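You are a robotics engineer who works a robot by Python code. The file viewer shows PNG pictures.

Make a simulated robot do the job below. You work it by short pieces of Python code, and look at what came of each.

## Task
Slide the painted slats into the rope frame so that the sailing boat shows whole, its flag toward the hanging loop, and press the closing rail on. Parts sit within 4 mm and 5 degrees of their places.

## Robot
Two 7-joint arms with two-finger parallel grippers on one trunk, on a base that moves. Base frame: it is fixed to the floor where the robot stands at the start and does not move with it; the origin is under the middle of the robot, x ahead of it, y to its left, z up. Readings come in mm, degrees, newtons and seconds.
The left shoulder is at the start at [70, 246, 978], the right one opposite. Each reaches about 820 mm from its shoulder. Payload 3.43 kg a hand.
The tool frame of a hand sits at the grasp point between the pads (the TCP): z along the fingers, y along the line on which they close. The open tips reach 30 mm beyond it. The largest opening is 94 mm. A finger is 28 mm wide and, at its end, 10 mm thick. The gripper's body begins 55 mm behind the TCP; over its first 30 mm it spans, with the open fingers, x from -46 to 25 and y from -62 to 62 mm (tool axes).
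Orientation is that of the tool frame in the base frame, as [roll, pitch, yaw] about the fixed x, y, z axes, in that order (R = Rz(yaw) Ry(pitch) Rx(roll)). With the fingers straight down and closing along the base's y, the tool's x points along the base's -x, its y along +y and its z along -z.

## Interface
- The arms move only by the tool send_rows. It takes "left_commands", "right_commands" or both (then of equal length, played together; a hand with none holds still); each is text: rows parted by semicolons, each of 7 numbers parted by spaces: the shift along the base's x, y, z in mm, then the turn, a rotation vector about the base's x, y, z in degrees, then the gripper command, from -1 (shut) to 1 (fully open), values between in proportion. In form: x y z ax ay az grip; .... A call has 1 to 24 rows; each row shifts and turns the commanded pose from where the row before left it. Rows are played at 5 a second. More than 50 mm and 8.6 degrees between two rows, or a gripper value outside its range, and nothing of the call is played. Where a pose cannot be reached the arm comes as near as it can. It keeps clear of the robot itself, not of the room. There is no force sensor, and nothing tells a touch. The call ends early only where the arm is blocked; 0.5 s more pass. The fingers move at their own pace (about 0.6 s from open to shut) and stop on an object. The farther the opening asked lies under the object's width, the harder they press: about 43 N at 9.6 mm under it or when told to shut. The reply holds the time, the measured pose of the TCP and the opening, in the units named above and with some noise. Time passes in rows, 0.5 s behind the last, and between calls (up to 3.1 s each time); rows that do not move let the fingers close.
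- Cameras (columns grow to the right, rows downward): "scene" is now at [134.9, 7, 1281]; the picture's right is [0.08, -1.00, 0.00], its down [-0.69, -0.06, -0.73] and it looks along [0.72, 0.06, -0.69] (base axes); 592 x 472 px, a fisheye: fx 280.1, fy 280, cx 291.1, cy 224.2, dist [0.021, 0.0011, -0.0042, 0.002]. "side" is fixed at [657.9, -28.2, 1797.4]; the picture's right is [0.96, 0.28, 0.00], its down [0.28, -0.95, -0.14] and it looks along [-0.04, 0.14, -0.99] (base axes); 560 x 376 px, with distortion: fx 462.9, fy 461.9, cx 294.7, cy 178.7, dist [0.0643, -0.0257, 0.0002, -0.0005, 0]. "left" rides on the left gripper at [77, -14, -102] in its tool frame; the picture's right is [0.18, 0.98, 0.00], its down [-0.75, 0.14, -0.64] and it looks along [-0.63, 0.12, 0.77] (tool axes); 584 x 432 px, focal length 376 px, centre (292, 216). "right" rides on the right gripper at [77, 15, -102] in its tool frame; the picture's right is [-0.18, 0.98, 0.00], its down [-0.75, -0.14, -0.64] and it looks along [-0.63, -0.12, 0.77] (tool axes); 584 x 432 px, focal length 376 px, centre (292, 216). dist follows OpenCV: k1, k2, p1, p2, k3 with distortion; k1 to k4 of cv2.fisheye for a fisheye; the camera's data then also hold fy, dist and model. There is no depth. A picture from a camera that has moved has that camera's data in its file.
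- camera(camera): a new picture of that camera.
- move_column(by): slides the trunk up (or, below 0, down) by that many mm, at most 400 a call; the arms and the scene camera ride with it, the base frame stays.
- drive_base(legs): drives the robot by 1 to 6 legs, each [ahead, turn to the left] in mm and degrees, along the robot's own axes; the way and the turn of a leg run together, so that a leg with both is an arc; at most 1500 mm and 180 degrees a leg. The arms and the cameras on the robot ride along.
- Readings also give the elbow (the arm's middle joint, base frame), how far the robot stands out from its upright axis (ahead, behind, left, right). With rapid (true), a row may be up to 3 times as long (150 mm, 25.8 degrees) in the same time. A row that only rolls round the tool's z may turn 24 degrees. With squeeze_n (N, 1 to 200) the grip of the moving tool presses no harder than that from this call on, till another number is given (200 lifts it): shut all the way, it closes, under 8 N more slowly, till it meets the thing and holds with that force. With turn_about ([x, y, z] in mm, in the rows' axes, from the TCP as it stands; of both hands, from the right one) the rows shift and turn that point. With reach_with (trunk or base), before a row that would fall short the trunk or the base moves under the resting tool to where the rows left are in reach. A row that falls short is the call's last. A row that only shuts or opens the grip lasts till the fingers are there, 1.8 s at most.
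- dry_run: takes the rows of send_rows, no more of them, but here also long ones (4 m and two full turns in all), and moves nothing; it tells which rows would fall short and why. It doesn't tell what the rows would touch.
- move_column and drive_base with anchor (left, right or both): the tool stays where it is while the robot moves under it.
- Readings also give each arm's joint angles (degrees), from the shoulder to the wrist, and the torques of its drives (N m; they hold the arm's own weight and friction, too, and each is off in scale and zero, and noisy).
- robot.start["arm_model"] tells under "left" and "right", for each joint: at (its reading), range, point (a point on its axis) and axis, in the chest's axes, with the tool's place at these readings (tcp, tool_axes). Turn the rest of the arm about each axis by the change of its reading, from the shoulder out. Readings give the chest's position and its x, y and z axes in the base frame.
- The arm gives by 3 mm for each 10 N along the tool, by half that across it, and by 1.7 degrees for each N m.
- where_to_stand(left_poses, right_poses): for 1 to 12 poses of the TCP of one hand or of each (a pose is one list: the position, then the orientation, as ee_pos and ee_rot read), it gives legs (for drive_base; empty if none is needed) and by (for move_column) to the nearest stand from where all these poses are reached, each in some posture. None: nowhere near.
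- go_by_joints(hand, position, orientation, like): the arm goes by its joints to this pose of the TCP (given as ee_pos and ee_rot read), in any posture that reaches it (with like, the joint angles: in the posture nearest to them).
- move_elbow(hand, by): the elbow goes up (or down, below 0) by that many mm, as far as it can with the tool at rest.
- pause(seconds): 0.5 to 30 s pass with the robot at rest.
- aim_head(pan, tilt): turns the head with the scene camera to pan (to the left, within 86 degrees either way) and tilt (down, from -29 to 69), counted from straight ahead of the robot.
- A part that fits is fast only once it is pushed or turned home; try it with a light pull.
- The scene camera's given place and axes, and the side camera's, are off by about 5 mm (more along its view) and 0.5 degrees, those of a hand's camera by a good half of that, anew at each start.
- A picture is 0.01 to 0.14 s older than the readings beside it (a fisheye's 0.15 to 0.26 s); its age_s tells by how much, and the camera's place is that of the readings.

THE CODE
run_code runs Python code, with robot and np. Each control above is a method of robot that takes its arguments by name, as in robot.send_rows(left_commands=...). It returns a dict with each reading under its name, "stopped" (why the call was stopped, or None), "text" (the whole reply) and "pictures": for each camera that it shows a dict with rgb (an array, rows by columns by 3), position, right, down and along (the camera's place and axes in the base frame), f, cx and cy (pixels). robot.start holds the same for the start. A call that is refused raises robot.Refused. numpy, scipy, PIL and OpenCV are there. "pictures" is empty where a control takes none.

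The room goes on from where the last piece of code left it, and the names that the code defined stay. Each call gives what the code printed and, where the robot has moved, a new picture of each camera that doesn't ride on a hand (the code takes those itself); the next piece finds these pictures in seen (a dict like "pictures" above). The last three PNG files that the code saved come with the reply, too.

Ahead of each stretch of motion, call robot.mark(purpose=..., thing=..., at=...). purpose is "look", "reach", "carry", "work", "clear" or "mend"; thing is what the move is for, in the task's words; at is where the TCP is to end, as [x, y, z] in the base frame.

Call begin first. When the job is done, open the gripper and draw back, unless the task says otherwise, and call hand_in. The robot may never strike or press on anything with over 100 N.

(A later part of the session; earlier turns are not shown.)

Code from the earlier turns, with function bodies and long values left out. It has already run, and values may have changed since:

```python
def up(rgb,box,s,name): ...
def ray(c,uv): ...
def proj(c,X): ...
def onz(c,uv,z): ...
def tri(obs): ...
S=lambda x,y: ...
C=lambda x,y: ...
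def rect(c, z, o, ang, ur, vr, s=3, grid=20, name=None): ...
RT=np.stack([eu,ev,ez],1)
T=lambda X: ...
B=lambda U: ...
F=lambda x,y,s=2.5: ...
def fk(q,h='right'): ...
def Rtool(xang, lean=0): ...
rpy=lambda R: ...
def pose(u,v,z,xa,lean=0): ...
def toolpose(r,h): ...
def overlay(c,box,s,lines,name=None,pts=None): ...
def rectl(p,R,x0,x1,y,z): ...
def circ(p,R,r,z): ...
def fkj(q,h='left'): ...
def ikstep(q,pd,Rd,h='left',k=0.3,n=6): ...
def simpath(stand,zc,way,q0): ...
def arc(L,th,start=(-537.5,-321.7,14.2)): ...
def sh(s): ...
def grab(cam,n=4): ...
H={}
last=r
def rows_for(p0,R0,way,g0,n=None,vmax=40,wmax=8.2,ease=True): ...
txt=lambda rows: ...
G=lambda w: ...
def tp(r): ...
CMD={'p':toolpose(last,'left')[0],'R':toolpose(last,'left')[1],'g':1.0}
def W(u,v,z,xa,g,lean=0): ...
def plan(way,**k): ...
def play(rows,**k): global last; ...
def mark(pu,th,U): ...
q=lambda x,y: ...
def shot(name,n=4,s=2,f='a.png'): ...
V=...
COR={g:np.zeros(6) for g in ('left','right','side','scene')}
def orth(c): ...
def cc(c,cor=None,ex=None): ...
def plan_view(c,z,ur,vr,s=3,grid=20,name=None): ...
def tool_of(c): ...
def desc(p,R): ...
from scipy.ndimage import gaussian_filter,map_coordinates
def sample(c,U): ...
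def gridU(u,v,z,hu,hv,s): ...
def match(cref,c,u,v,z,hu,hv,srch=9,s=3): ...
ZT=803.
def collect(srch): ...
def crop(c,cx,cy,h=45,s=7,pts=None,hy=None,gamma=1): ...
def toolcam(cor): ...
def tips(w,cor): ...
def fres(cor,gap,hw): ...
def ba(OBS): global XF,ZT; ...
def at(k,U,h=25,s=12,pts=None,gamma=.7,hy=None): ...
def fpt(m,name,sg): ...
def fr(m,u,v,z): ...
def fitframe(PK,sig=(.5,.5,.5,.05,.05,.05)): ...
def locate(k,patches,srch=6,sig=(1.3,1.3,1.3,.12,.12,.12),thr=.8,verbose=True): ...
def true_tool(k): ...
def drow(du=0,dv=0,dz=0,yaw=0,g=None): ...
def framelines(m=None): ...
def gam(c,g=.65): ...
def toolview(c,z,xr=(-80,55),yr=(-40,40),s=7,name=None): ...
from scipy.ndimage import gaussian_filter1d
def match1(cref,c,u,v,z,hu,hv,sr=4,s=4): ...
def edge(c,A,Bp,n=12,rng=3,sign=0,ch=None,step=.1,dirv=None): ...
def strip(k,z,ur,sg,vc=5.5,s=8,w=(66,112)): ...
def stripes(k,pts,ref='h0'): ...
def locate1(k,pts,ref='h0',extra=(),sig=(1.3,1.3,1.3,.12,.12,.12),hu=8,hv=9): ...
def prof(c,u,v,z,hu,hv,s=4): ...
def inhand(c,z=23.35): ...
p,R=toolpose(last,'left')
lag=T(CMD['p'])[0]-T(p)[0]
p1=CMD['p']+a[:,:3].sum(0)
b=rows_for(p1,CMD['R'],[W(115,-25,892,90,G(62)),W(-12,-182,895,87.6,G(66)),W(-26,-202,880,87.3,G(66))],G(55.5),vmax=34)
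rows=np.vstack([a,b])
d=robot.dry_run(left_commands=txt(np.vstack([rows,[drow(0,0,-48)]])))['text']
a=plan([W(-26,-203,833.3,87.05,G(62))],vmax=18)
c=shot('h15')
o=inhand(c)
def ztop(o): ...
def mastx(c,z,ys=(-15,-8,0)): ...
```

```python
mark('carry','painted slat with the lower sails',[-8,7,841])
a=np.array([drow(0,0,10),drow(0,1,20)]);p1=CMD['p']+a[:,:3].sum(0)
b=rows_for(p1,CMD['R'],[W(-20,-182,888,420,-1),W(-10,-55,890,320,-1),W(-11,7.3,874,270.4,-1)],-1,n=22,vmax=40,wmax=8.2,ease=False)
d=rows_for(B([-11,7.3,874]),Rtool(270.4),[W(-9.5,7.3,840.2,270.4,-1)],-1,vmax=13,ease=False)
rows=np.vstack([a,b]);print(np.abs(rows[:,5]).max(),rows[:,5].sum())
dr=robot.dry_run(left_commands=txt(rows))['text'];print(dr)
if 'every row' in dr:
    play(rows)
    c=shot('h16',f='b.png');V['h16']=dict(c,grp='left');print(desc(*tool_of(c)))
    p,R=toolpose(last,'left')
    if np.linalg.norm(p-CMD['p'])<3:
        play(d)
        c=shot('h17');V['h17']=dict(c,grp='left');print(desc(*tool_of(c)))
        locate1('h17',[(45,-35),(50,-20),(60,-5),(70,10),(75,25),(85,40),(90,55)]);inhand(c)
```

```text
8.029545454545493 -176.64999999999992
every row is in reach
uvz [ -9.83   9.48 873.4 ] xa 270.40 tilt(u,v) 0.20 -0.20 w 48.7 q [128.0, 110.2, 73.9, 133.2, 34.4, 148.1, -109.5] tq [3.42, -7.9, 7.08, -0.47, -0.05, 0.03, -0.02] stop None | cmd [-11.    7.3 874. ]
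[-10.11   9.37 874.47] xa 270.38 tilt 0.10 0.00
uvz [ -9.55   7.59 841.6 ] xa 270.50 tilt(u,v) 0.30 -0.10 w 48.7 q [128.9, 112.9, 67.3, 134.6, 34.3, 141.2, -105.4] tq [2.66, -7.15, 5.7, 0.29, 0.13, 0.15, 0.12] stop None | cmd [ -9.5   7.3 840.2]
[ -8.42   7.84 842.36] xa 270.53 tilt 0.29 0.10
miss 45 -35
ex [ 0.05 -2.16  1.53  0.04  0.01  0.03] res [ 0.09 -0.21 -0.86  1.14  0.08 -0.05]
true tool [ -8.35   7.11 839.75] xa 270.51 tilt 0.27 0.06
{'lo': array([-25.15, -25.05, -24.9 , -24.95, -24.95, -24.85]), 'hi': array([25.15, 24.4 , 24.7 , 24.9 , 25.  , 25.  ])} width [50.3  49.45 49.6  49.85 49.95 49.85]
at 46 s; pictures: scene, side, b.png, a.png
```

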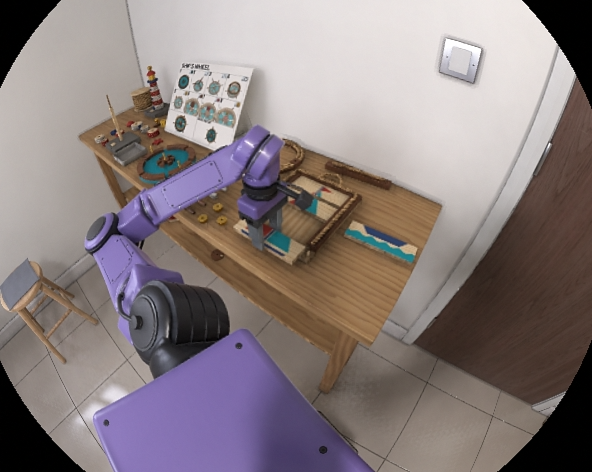

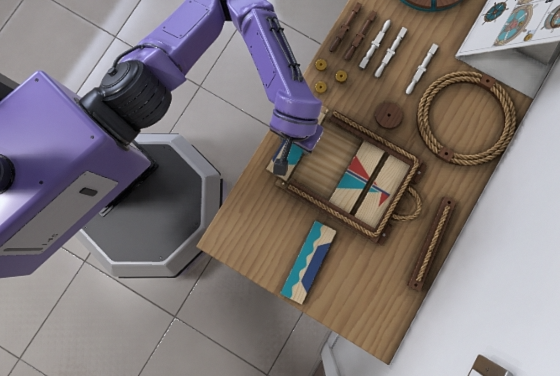

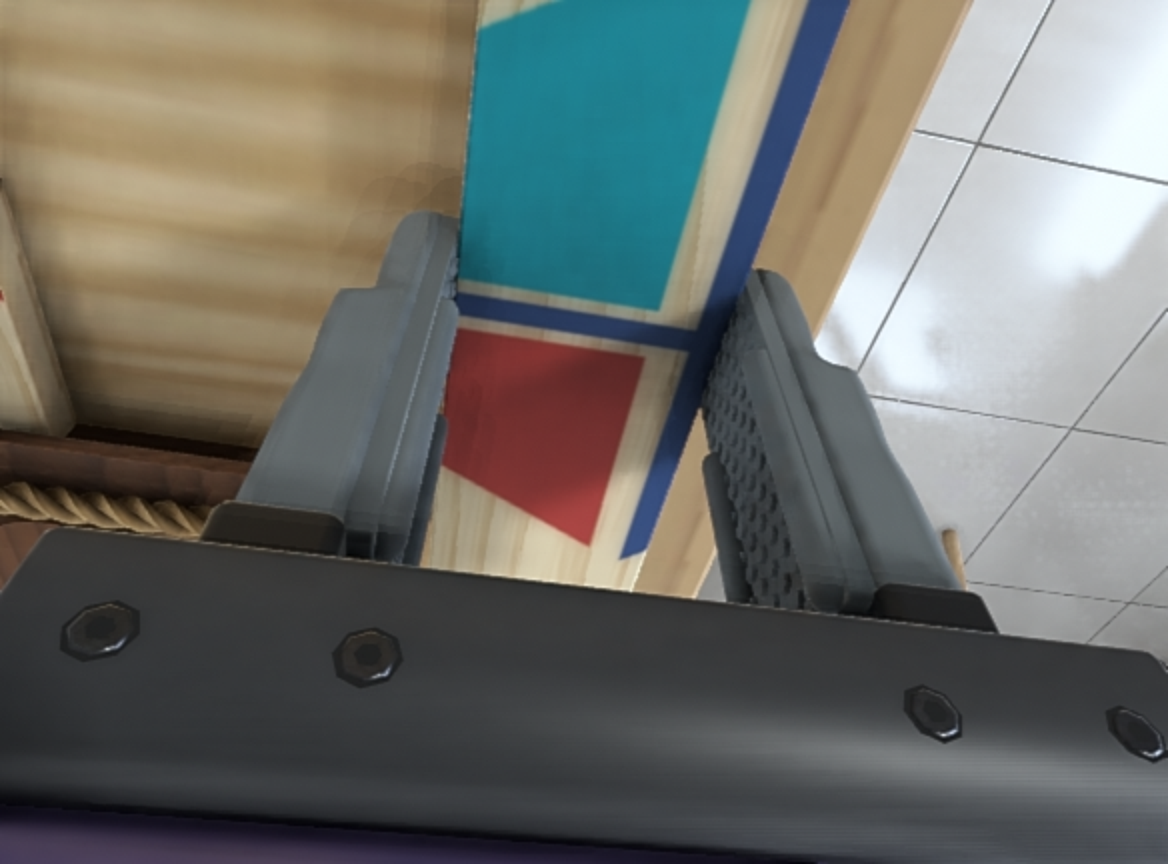

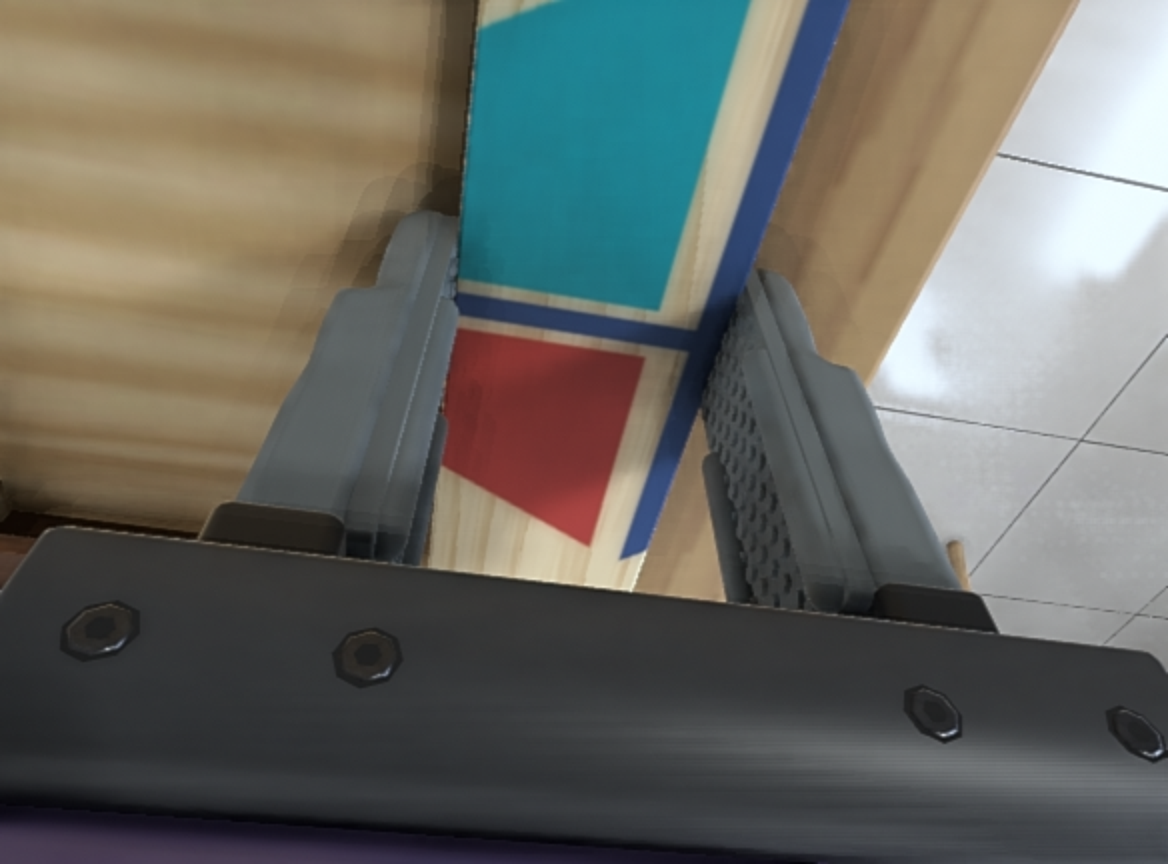

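```python
locate1('h16',[(55,-35),(55,-20),(60,-5),(70,10),(75,25),(80,40),(85,55)])
c=cc(V['h16']);e=edge(c,[78,92,806.3],[105,92,806.3],4,3,1,dirv=np.array([0,-1,0]));print('left wall',T(onz(c,e,806.3))[:,:2].T)
mark('work','painted slat with the lower sails',[89,7,841])
play(np.array([drow(4,0,.3),drow(5,0,0),drow(4,0,0),drow(4,0,0)]))
p,R=toolpose(last,'left');lag=T(CMD['p'])[0]-T(p)[0];xa=np.degrees(np.arctan2((RT.T@R[:,0])[1],(RT.T@R[:,0])[0]))%360;print('lag',lag,xa)
c=shot('h18');V['h18']=dict(c,grp='left');print(desc(*tool_of(c)))
if lag<1.0 and abs(xa-270.45)<.6:
    play(np.vstack([plan([W(72,7.3,840.6,270.4,-1)],vmax=17,ease=False),[drow(9),drow(5),drow(3)]]))
    c=shot('h19');V['h19']=dict(c,grp='left');print(desc(*tool_of(c)))
    plan_view(cc(V['h19']),817.5,(40,240),(-60,100),5,name='b.png');
```

```text
miss 55 -35
miss 55 -20
ex [ 0.15 -2.2   0.15  0.02 -0.    0.02] res [-0.7   0.11  2.22 -0.04 -0.38]
true tool [ -9.95   7.74 872.92] xa 270.36 tilt 0.09 -0.02
left wall [[ 77.89  86.88  95.86 104.87]
 [ 91.45  91.45  91.46  91.54]]
uvz [  8.88   8.13 840.4 ] xa 270.50 tilt(u,v) 0.10 -0.10 w 48.7 q [130.6, 109.5, 64.6, 131.0, 36.0, 138.7, -103.7] tq [4.88, -8.23, 6.53, -0.36, 0.05, -0.19, 0.03] stop None | cmd [  7.5   7.3 840.5]
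lag -1.3778686093794805 270.5
[  7.47   6.15 842.6 ] xa 270.53 tilt 0.17 0.11
uvz [ 91.97   8.32 840.3 ] xa 270.40 tilt(u,v) 0.10 -0.10 w 48.7 q [135.4, 93.4, 54.0, 113.7, 48.5, 123.6, -96.9] tq [7.11, -10.03, 7.99, -0.42, 0.31, -0.13, 0.08] stop None | cmd [ 89.    7.3 840.6]
[ 90.42   5.89 841.52] xa 270.31 tilt -0.00 0.01
at 49 s; pictures: scene, side, a.png, b.png
```

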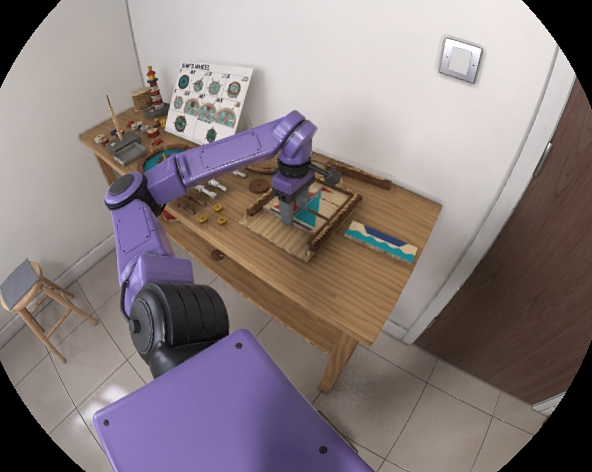

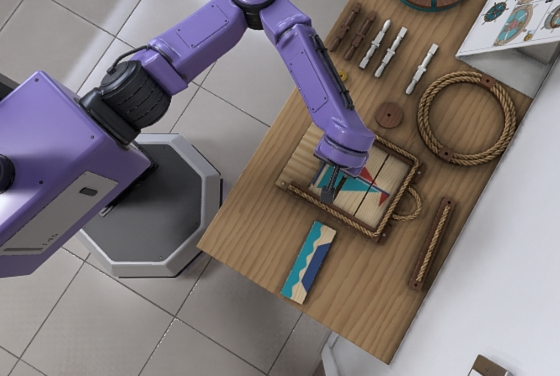

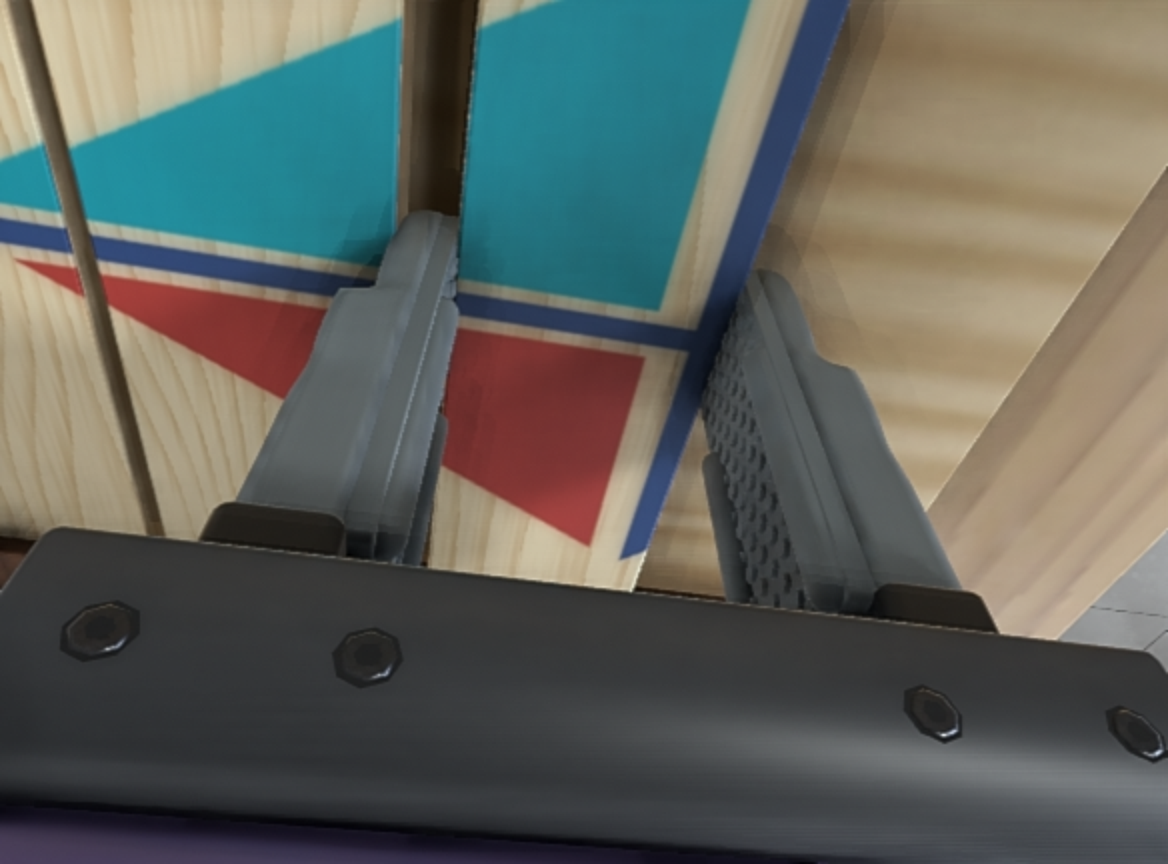

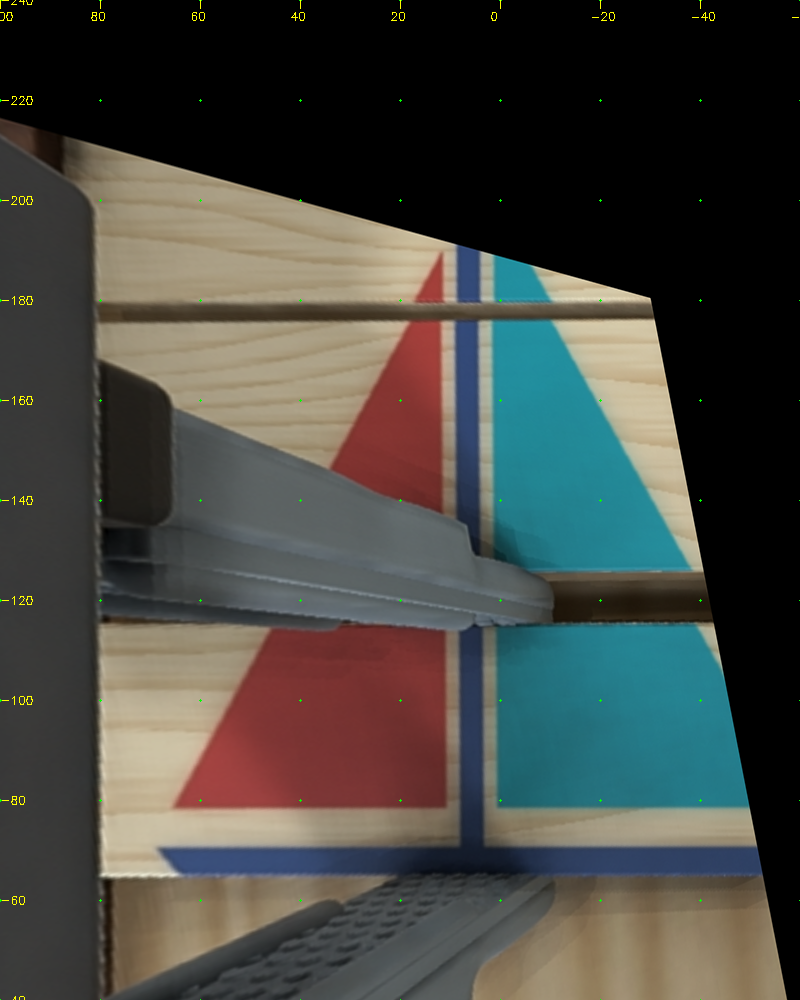

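```python
mark('clear','painted slat with the lower sails',[89,7,875])
play(np.array([drow(g=G(55))]))
mark('reach','painted slat with the hull',[145,-202,833])
a=np.array([drow(0,0,10),drow(0,0,22)])
p1=CMD['p']+a[:,:3].sum(0)
b=rows_for(p1,CMD['R'],[W(96,-25,892,271,G(61)),W(139,-180,894,274.4,G(66)),W(144.3,-202,880,274.8,G(66))],G(55),vmax=34)
play(np.vstack([a,b]))
c=shot('h20');V['h20']=dict(c,grp='left');print(desc(*tool_of(c)))
plan_view(cc(V['h20']),ZT,(90,210),(-270,-90),5,name='b.png');
```

```text
uvz [ 92.53   8.15 840.  ] xa 270.30 tilt(u,v) 0.10 0.00 w 54.6 q [135.4, 93.3, 54.0, 113.7, 48.5, 123.7, -97.0] tq [7.58, -8.76, 8.42, -0.61, -0.13, -0.27, 0.07] stop None | cmd [ 89.    7.3 840.6]
uvz [ 145.35 -202.22  878.  ] xa 274.60 tilt(u,v) -0.08 -0.21 w 65.8 q [121.0, 52.8, 65.3, 99.6, 74.4, 106.3, -62.2] tq [12.78, -2.87, 8.43, -2.41, 0.03, -0.12, 0.07] stop None | cmd [ 144.3 -202.   880. ]
[ 146.18 -203.29  880.88] xa 274.66 tilt -0.09 -0.11
at 52 s; pictures: scene, side, a.png, b.png
```

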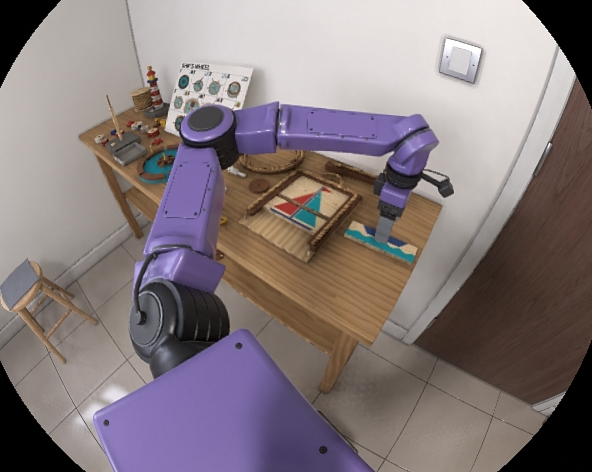

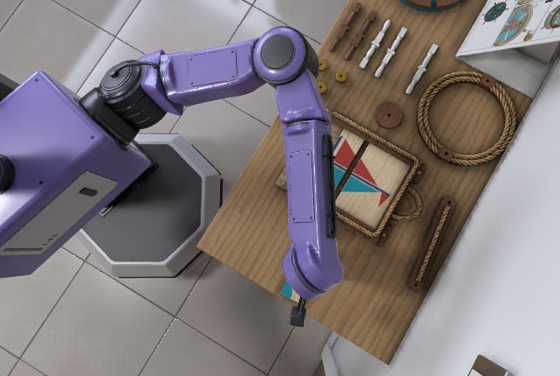

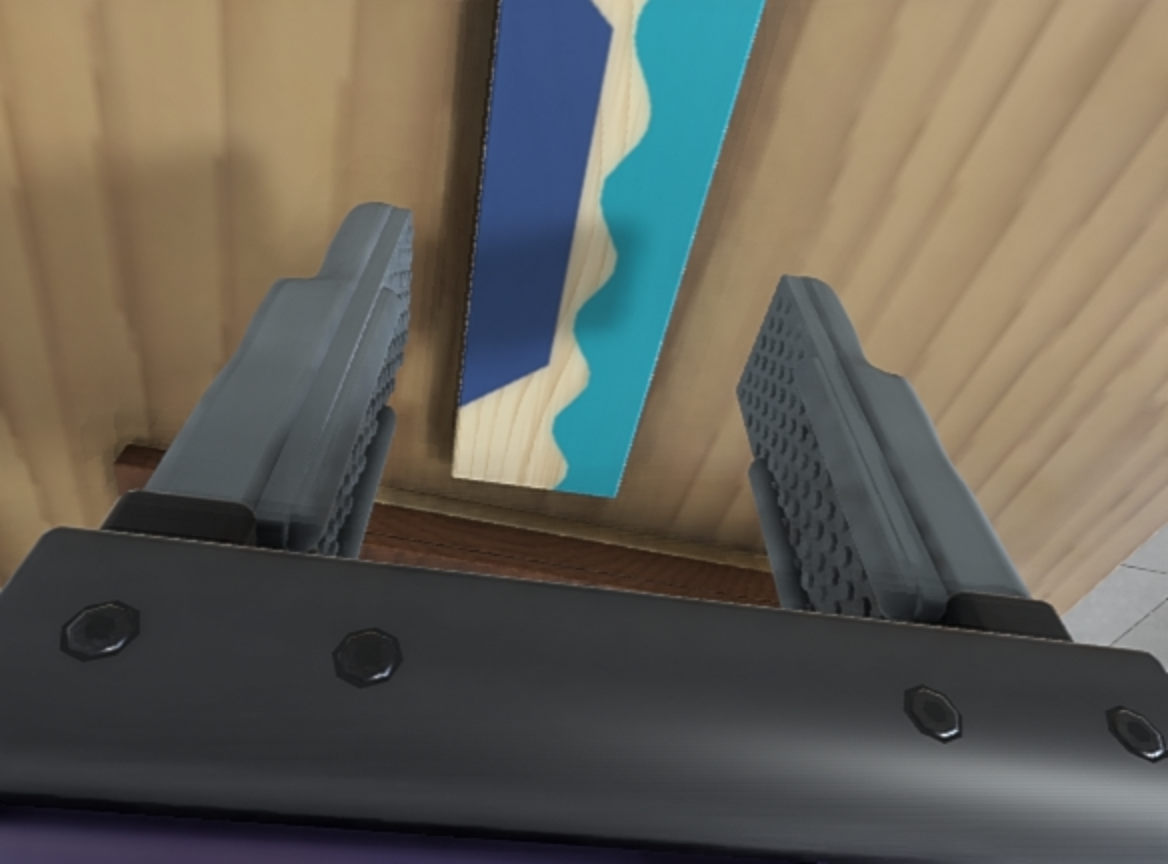

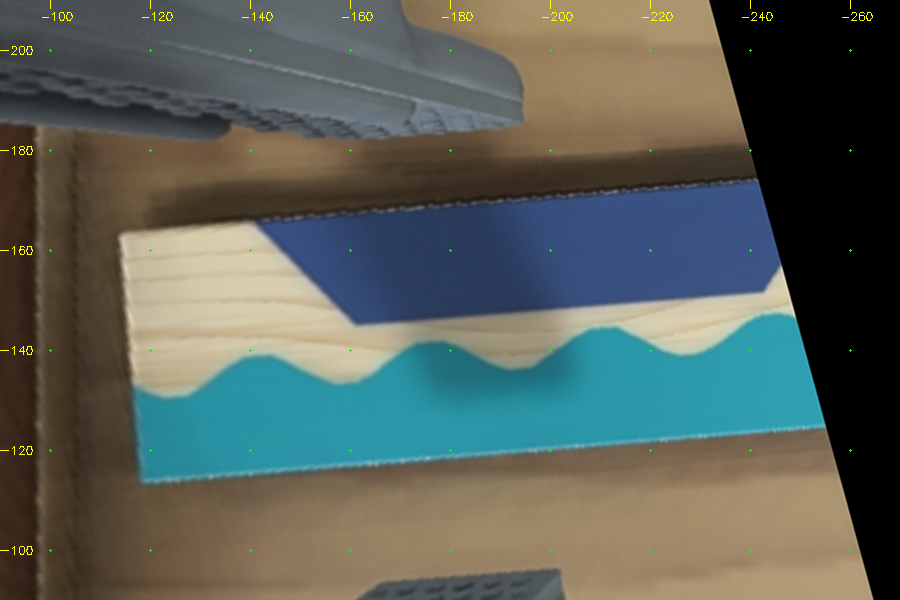

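```python
a=plan([W(143.7,-200.3,833.3,274.8,G(62))],vmax=18)
play(np.vstack([a,[drow(g=-1)]]))
c=shot('h21');V['h21']=dict(c,grp='left');print(desc(*tool_of(c)))
o=inhand(c);print(ztop(o))
toolview(c,22.3,name='b.png');
plan_view(cc(V['h0']),ZT,(105,185),(-300,-105),6,10,name='c.png');
```

```text
uvz [ 145.37 -201.08  832.1 ] xa 274.60 tilt(u,v) 0.00 0.00 w 48.5 q [116.2, 53.8, 64.2, 101.5, 73.2, 99.9, -58.3] tq [13.2, -3.23, 8.26, -2.35, 0.05, -0.05, 0.04] stop None | cmd [ 143.7 -200.3  833.3]
[ 144.5  -202.05  832.12] xa 274.60 tilt -0.09 0.07
{'lo': array([-24.8 , -26.85, -24.65, -25.2 , -25.25, -25.25]), 'hi': array([25.7, 25.7, 25.7, 25.8, 25.8, 25.8])} width [50.5  52.55 50.35 51.   51.05 51.05]
20.1914257748776
at 54 s; pictures: scene, side, a.png, b.png, c.png
```

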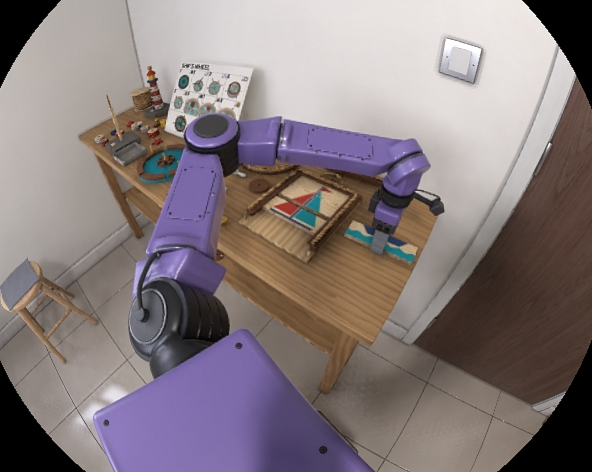

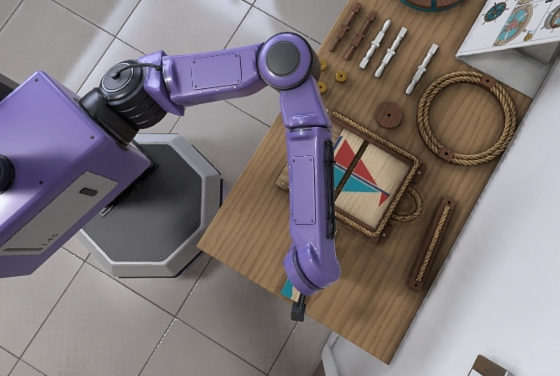

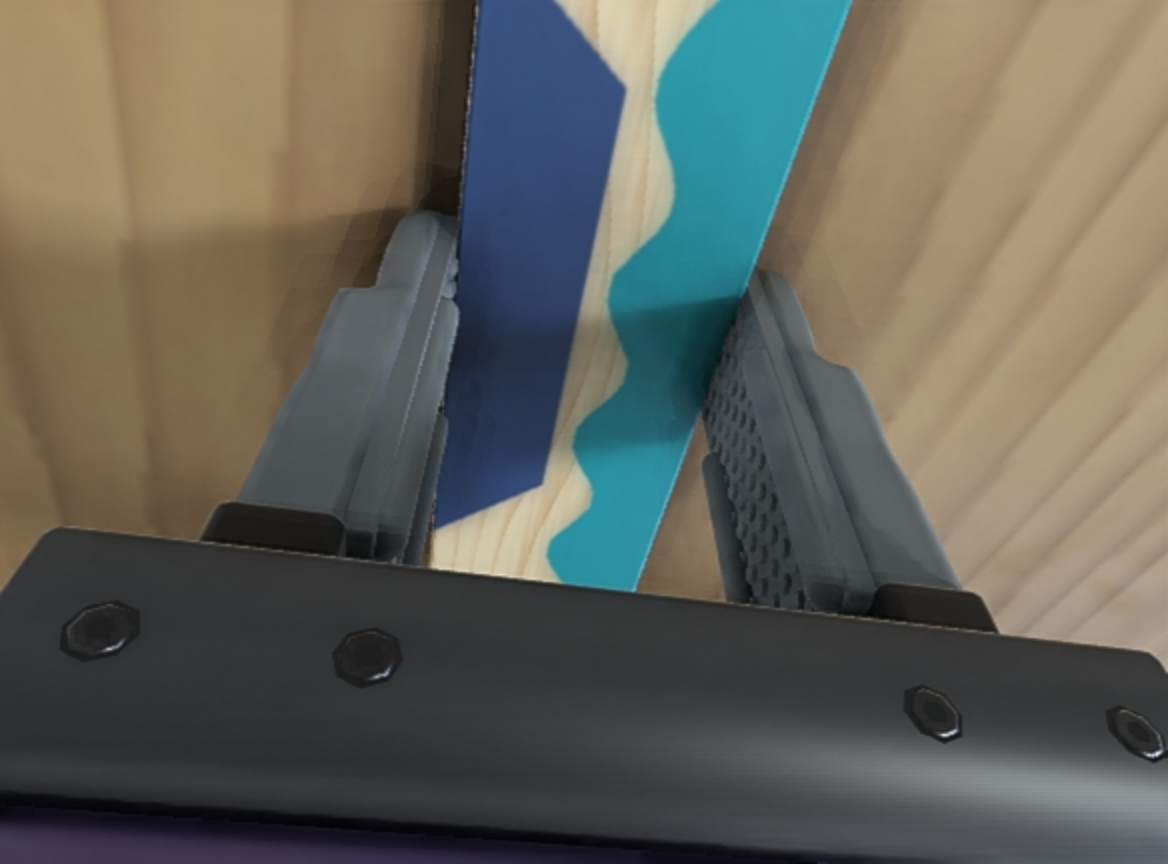

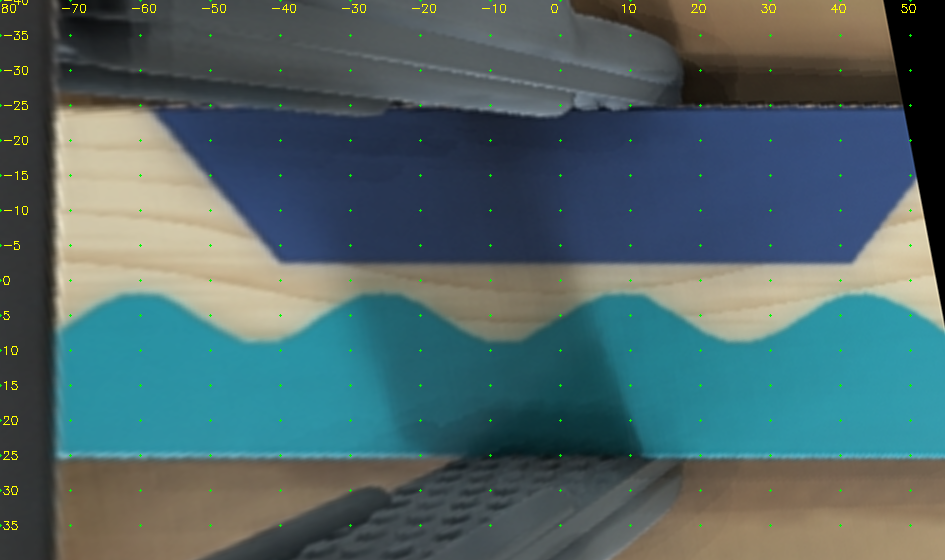

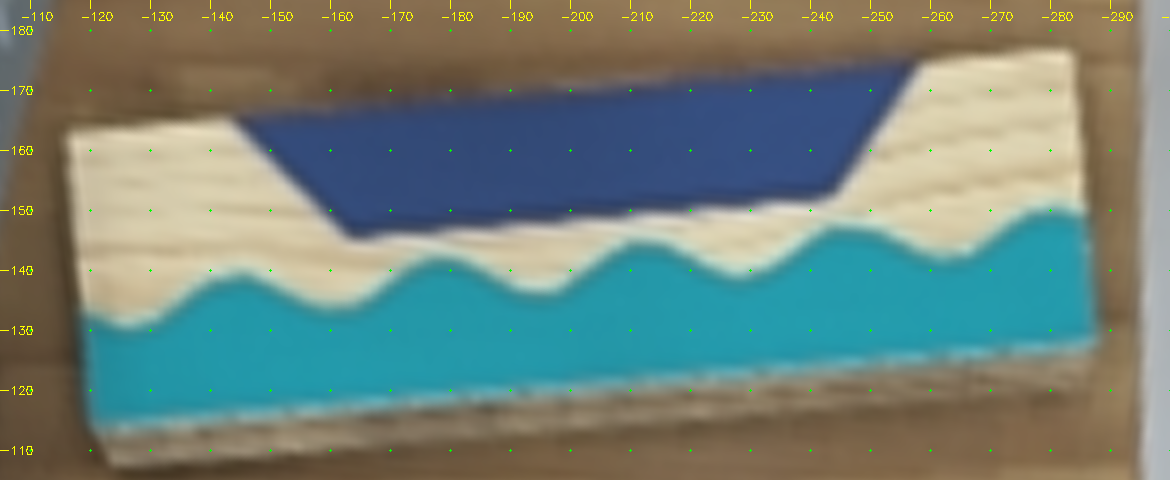

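```python
mark('carry','painted slat with the hull',[-8,6,840])
a=np.array([drow(0,0,8),drow(-1,0,20)])
p1=CMD['p']+a[:,:3].sum(0)
b=rows_for(p1,CMD['R'],[W(125,-176,886,274.2,-1),W(12,-18,888,270.7,-1),W(-10.5,5.5,872,270.2,-1)],-1,vmax=32,ease=False)
d=rows_for(B([-10.5,5.5,872]),Rtool(270.2),[W(-9.5,5.5,839.4,270.2,-1)],-1,vmax=13,ease=False)
rows=np.vstack([a,b,d]);print(T(CMD['p']+np.cumsum(rows[:,:3],0)).T)
play(rows)
c=shot('h22');V['h22']=dict(c,grp='left');print(desc(*tool_of(c)))
locate1('h22',[(45,-20),(45,-5),(45,10),(52,25),(54,-12),(54,2),(54,14)],hu=6,hv=8);inhand(c);
toolview(c,22.1,name='b.png');
```

```text
[[ 143.7   142.7   129.34  114.26   97.92   80.68   62.81   44.58   26.29    8.17  -10.5   -10.17   -9.83   -9.5 ]
 [-200.3  -200.3  -181.98 -160.85 -137.07 -111.66  -85.61  -59.92  -35.59  -13.63    5.5     5.5     5.5     5.5 ]
 [ 841.3   861.3   883.7   886.5   887.06  887.46  887.74  887.9   887.98  887.18  872.    861.13  850.27  839.4 ]]
uvz [ -8.52   3.1  840.3 ] xa 270.10 tilt(u,v) 0.40 0.00 w 48.5 q [131.6, 112.7, 64.8, 134.8, 33.1, 142.4, -105.9] tq [2.57, -7.53, 6.15, 0.09, 0.12, 0.08, -0.03] stop None | cmd [ -9.5   5.5 839.4]
[ -8.68   3.64 840.41] xa 270.04 tilt 0.34 0.07
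ex [ 0.03 -1.41  1.38  0.02  0.01  0.01] res [-0.14 -1.09  2.53 -1.51 -0.78  2.83  0.51]
true tool [ -8.67   3.4  838.42] xa 270.04 tilt 0.33 0.05
{'lo': array([-25.15, -24.65, -24.65, -25.2 , -25.2 , -25.15]), 'hi': array([24.85, 24.9 , 25.8 , 25.85, 25.85, 25.9 ])} width [50.   49.55 50.45 51.05 51.05 51.05]
at 57 s; pictures: scene, side, a.png, b.png
```

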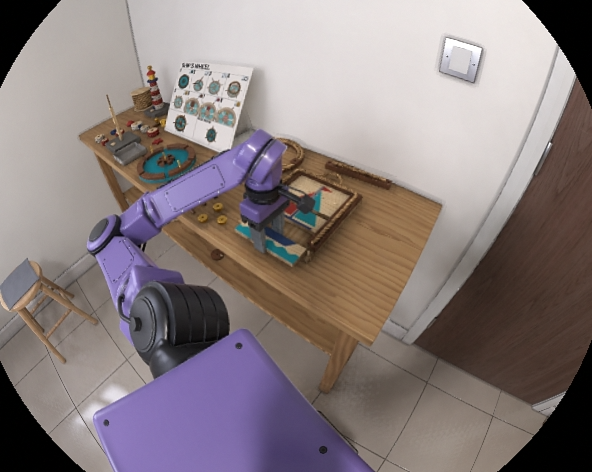

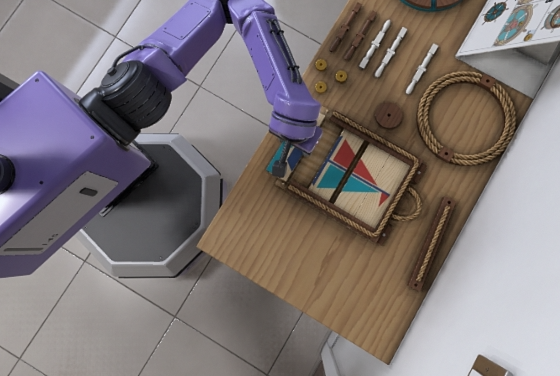

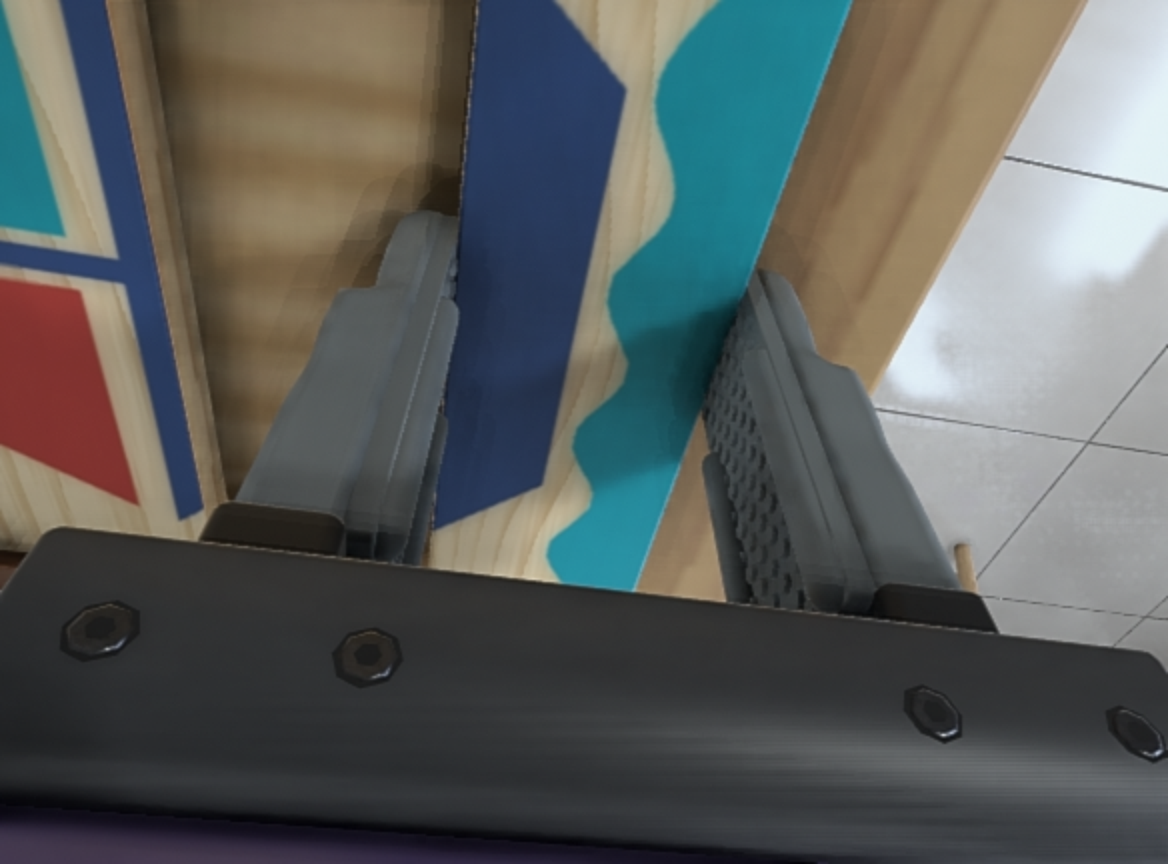

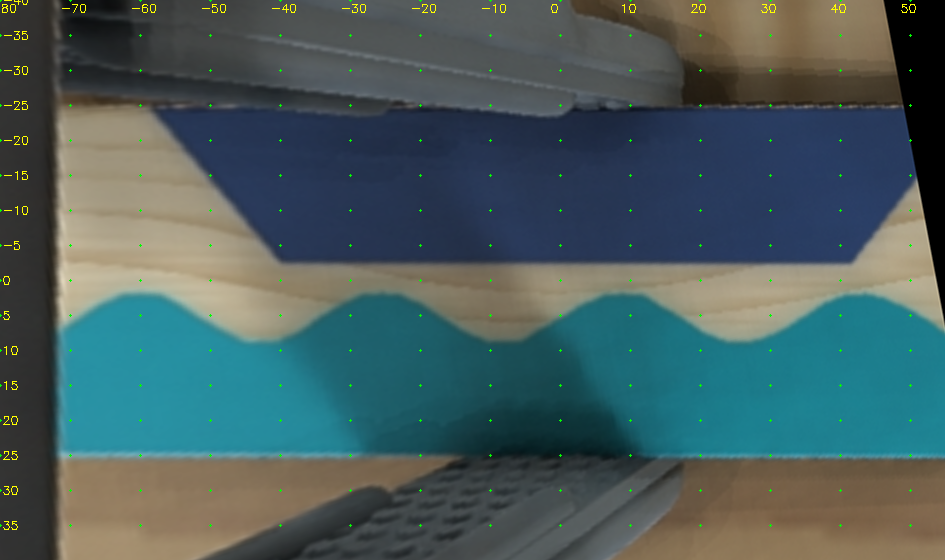

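```python
def mastA(c,z):
    return mastx(c,z,ys=(-84,-90,-96))
print('A mast in tool',mastx(H['h22'],22.1,ys=(-85,-92)))
mark('work','painted slat with the hull',[40,6,840])
play(np.array([drow(3.5,.6,.3,.1),drow(4,.2,0)]))
c=shot('h23');V['h23']=dict(c,grp='left');print(desc(*tool_of(c)))
print('A mast in tool',mastx(c,22.1,ys=(-78,-85)))
toolview(c,22.1,yr=(-110,30),s=6,name='b.png');
```

```text
A mast in tool [-3.13 -3.1 ]
uvz [ -1.78   4.6  840.  ] xa 270.20 tilt(u,v) 0.20 0.00 w 48.5 q [132.3, 111.3, 63.7, 133.1, 33.8, 141.5, -105.5] tq [3.06, -8.32, 6.22, -0.62, -0.16, -0.2, -0.01] stop None | cmd [ -2.    6.3 839.7]
[ -1.15   3.47 840.76] xa 270.16 tilt 0.17 0.07
A mast in tool [-2.6 -2.6]
at 58 s; pictures: scene, side, a.png, b.png
```

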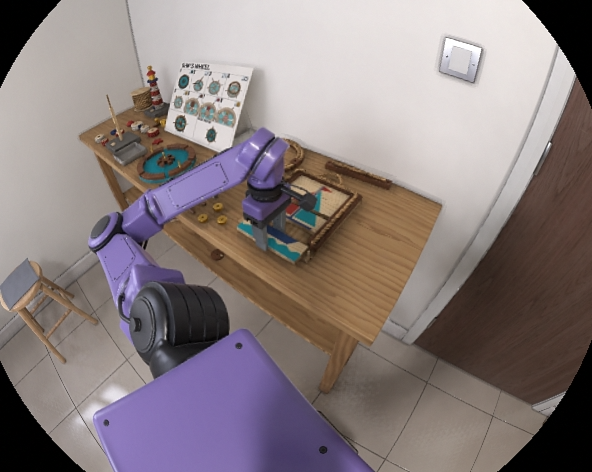

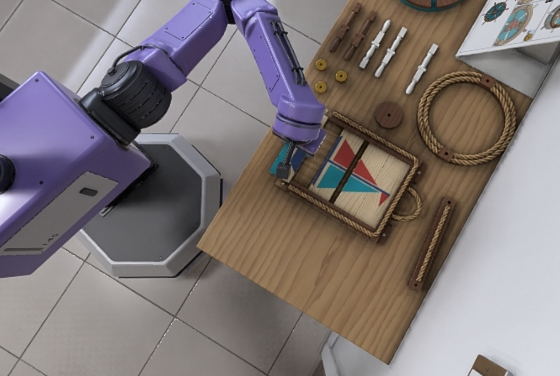

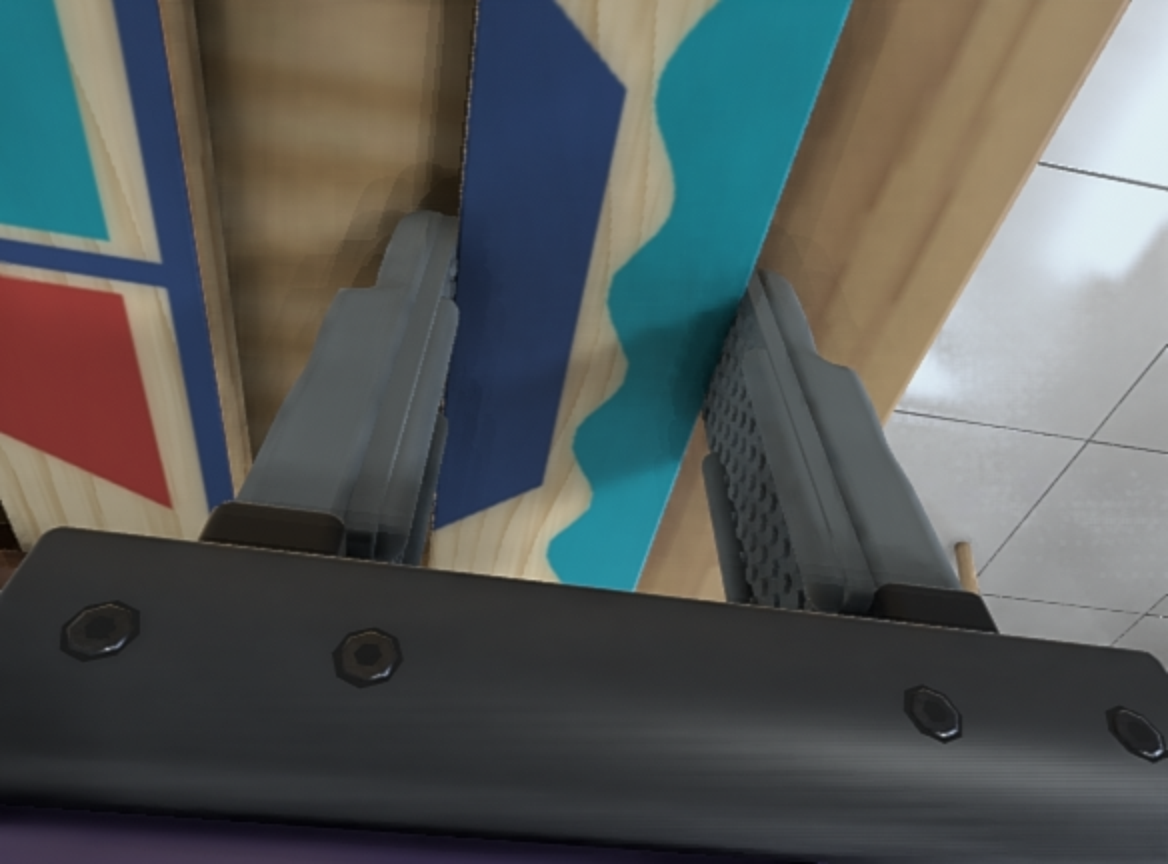

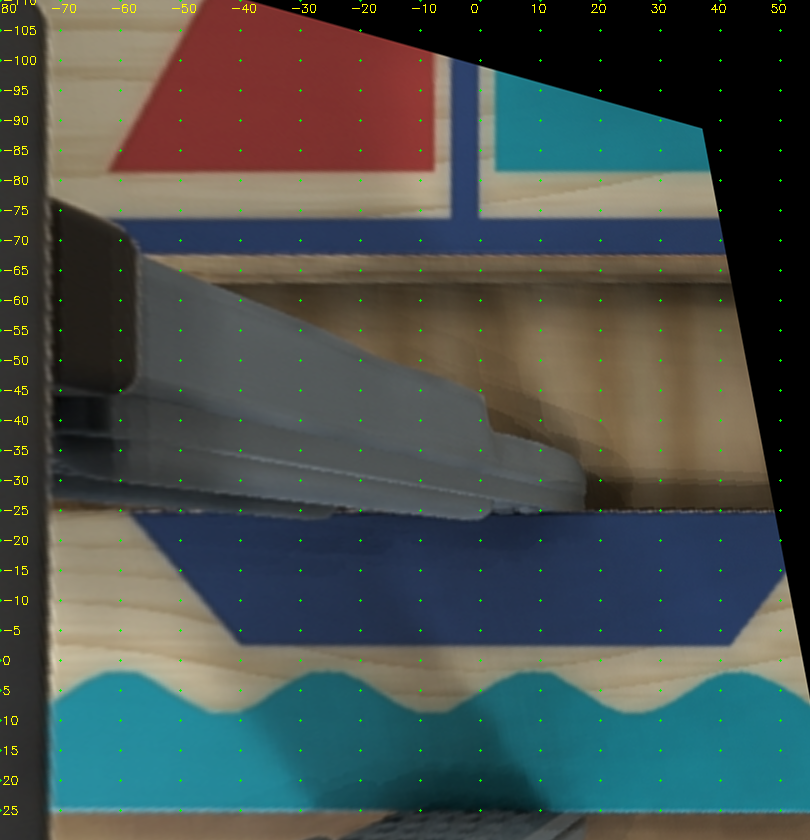

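```python
play(np.array([drow(1,1.6,.2)]))
c=shot('h24');V['h24']=dict(c,grp='left');m=mastx(c,22.1,ys=(-78,-85)).mean();print('A mast in tool',m)
if abs(m+.95)<.8:
    play(np.array([drow(3,0,0),drow(3,0,0),drow(3,0,0)]))
    p,R=toolpose(last,'left');lag=T(CMD['p'])[0]-T(p)[0];xa=np.degrees(np.arctan2((RT.T@R[:,0])[1],(RT.T@R[:,0])[0]))%360;print('lag',lag,xa)
    c=shot('h25');V['h25']=dict(c,grp='left');print(desc(*tool_of(c)),mastx(c,22.1,ys=(-68,-75)))
```

```text
uvz [  1.22   7.01 839.2 ] xa 270.20 tilt(u,v) 0.20 0.00 w 48.5 q [132.1, 111.3, 64.0, 132.8, 33.7, 141.7, -105.9] tq [3.45, -8.32, 6.72, -0.31, -0.05, -0.08, 0.0] stop None | cmd [ -1.    7.9 839.9]
A mast in tool -0.6625000000000258
uvz [  8.25   7.76 839.4 ] xa 270.20 tilt(u,v) 0.20 0.00 w 48.5 q [132.9, 109.9, 62.8, 131.1, 34.5, 140.4, -105.3] tq [4.62, -8.67, 6.5, -0.17, 0.06, -0.17, 0.1] stop None | cmd [  8.    7.9 839.9]
lag -0.2483183416285053 270.2
[  8.15   5.95 840.09] xa 270.12 tilt 0.11 0.01 [0.2 0.2]
at 60 s; pictures: scene, side, a.png
```

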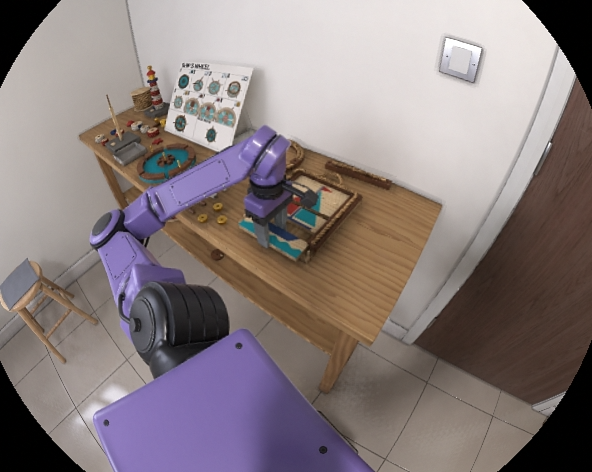

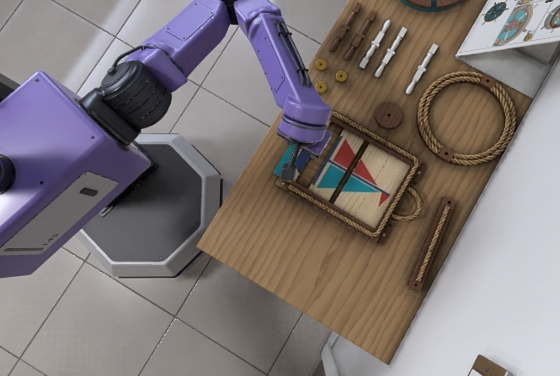

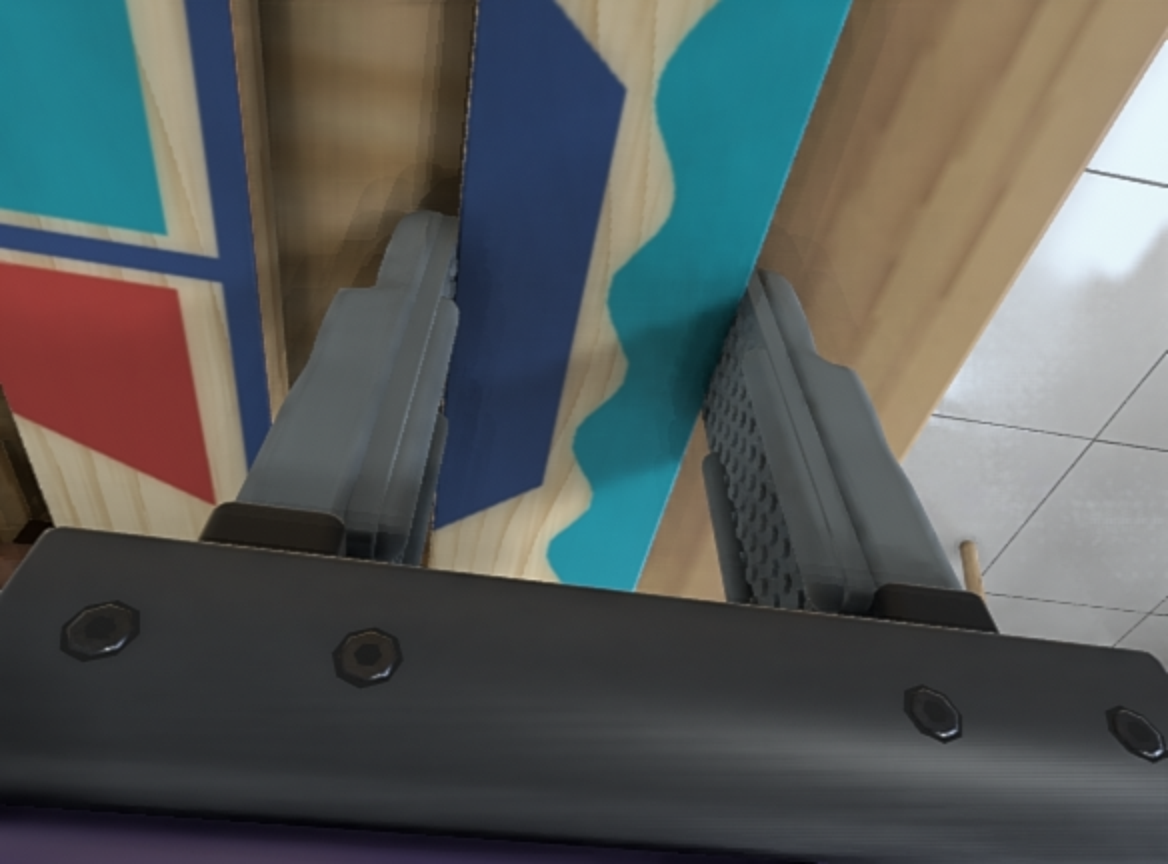

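```python
play(np.array([drow(8,-.5),drow(11,-.5),drow(8),drow(4.8)]))
c=shot('h26',f='b.png');V['h26']=dict(c,grp='left');print(desc(*tool_of(c)))
play(np.array([drow(g=G(55))]))
c=shot('h27');V['h27']=dict(c,grp='left');print(desc(*tool_of(c)))
plan_view(cc(V['h27']),818.3,(-10,190),(-60,100),5,name='c.png');
```

```text
uvz [ 41.48   6.06 840.  ] xa 270.20 tilt(u,v) 0.10 0.00 w 48.5 q [136.3, 103.6, 57.4, 124.5, 38.9, 134.6, -101.8] tq [5.92, -8.6, 7.37, 0.02, 0.0, -0.22, 0.03] stop None | cmd [ 39.8   6.9 839.9]
[ 41.56   6.35 840.86] xa 270.13 tilt -0.01 0.04
uvz [ 41.58   6.09 840.  ] xa 270.20 tilt(u,v) 0.10 0.00 w 54.8 q [136.3, 103.7, 57.3, 124.5, 38.9, 134.6, -101.8] tq [5.42, -8.74, 7.76, 0.1, -0.12, -0.19, 0.03] stop None | cmd [ 39.8   6.9 839.9]
[ 41.65   6.33 840.83] xa 270.13 tilt 0.04 0.03
at 62 s; pictures: scene, side, b.png, a.png, c.png
```

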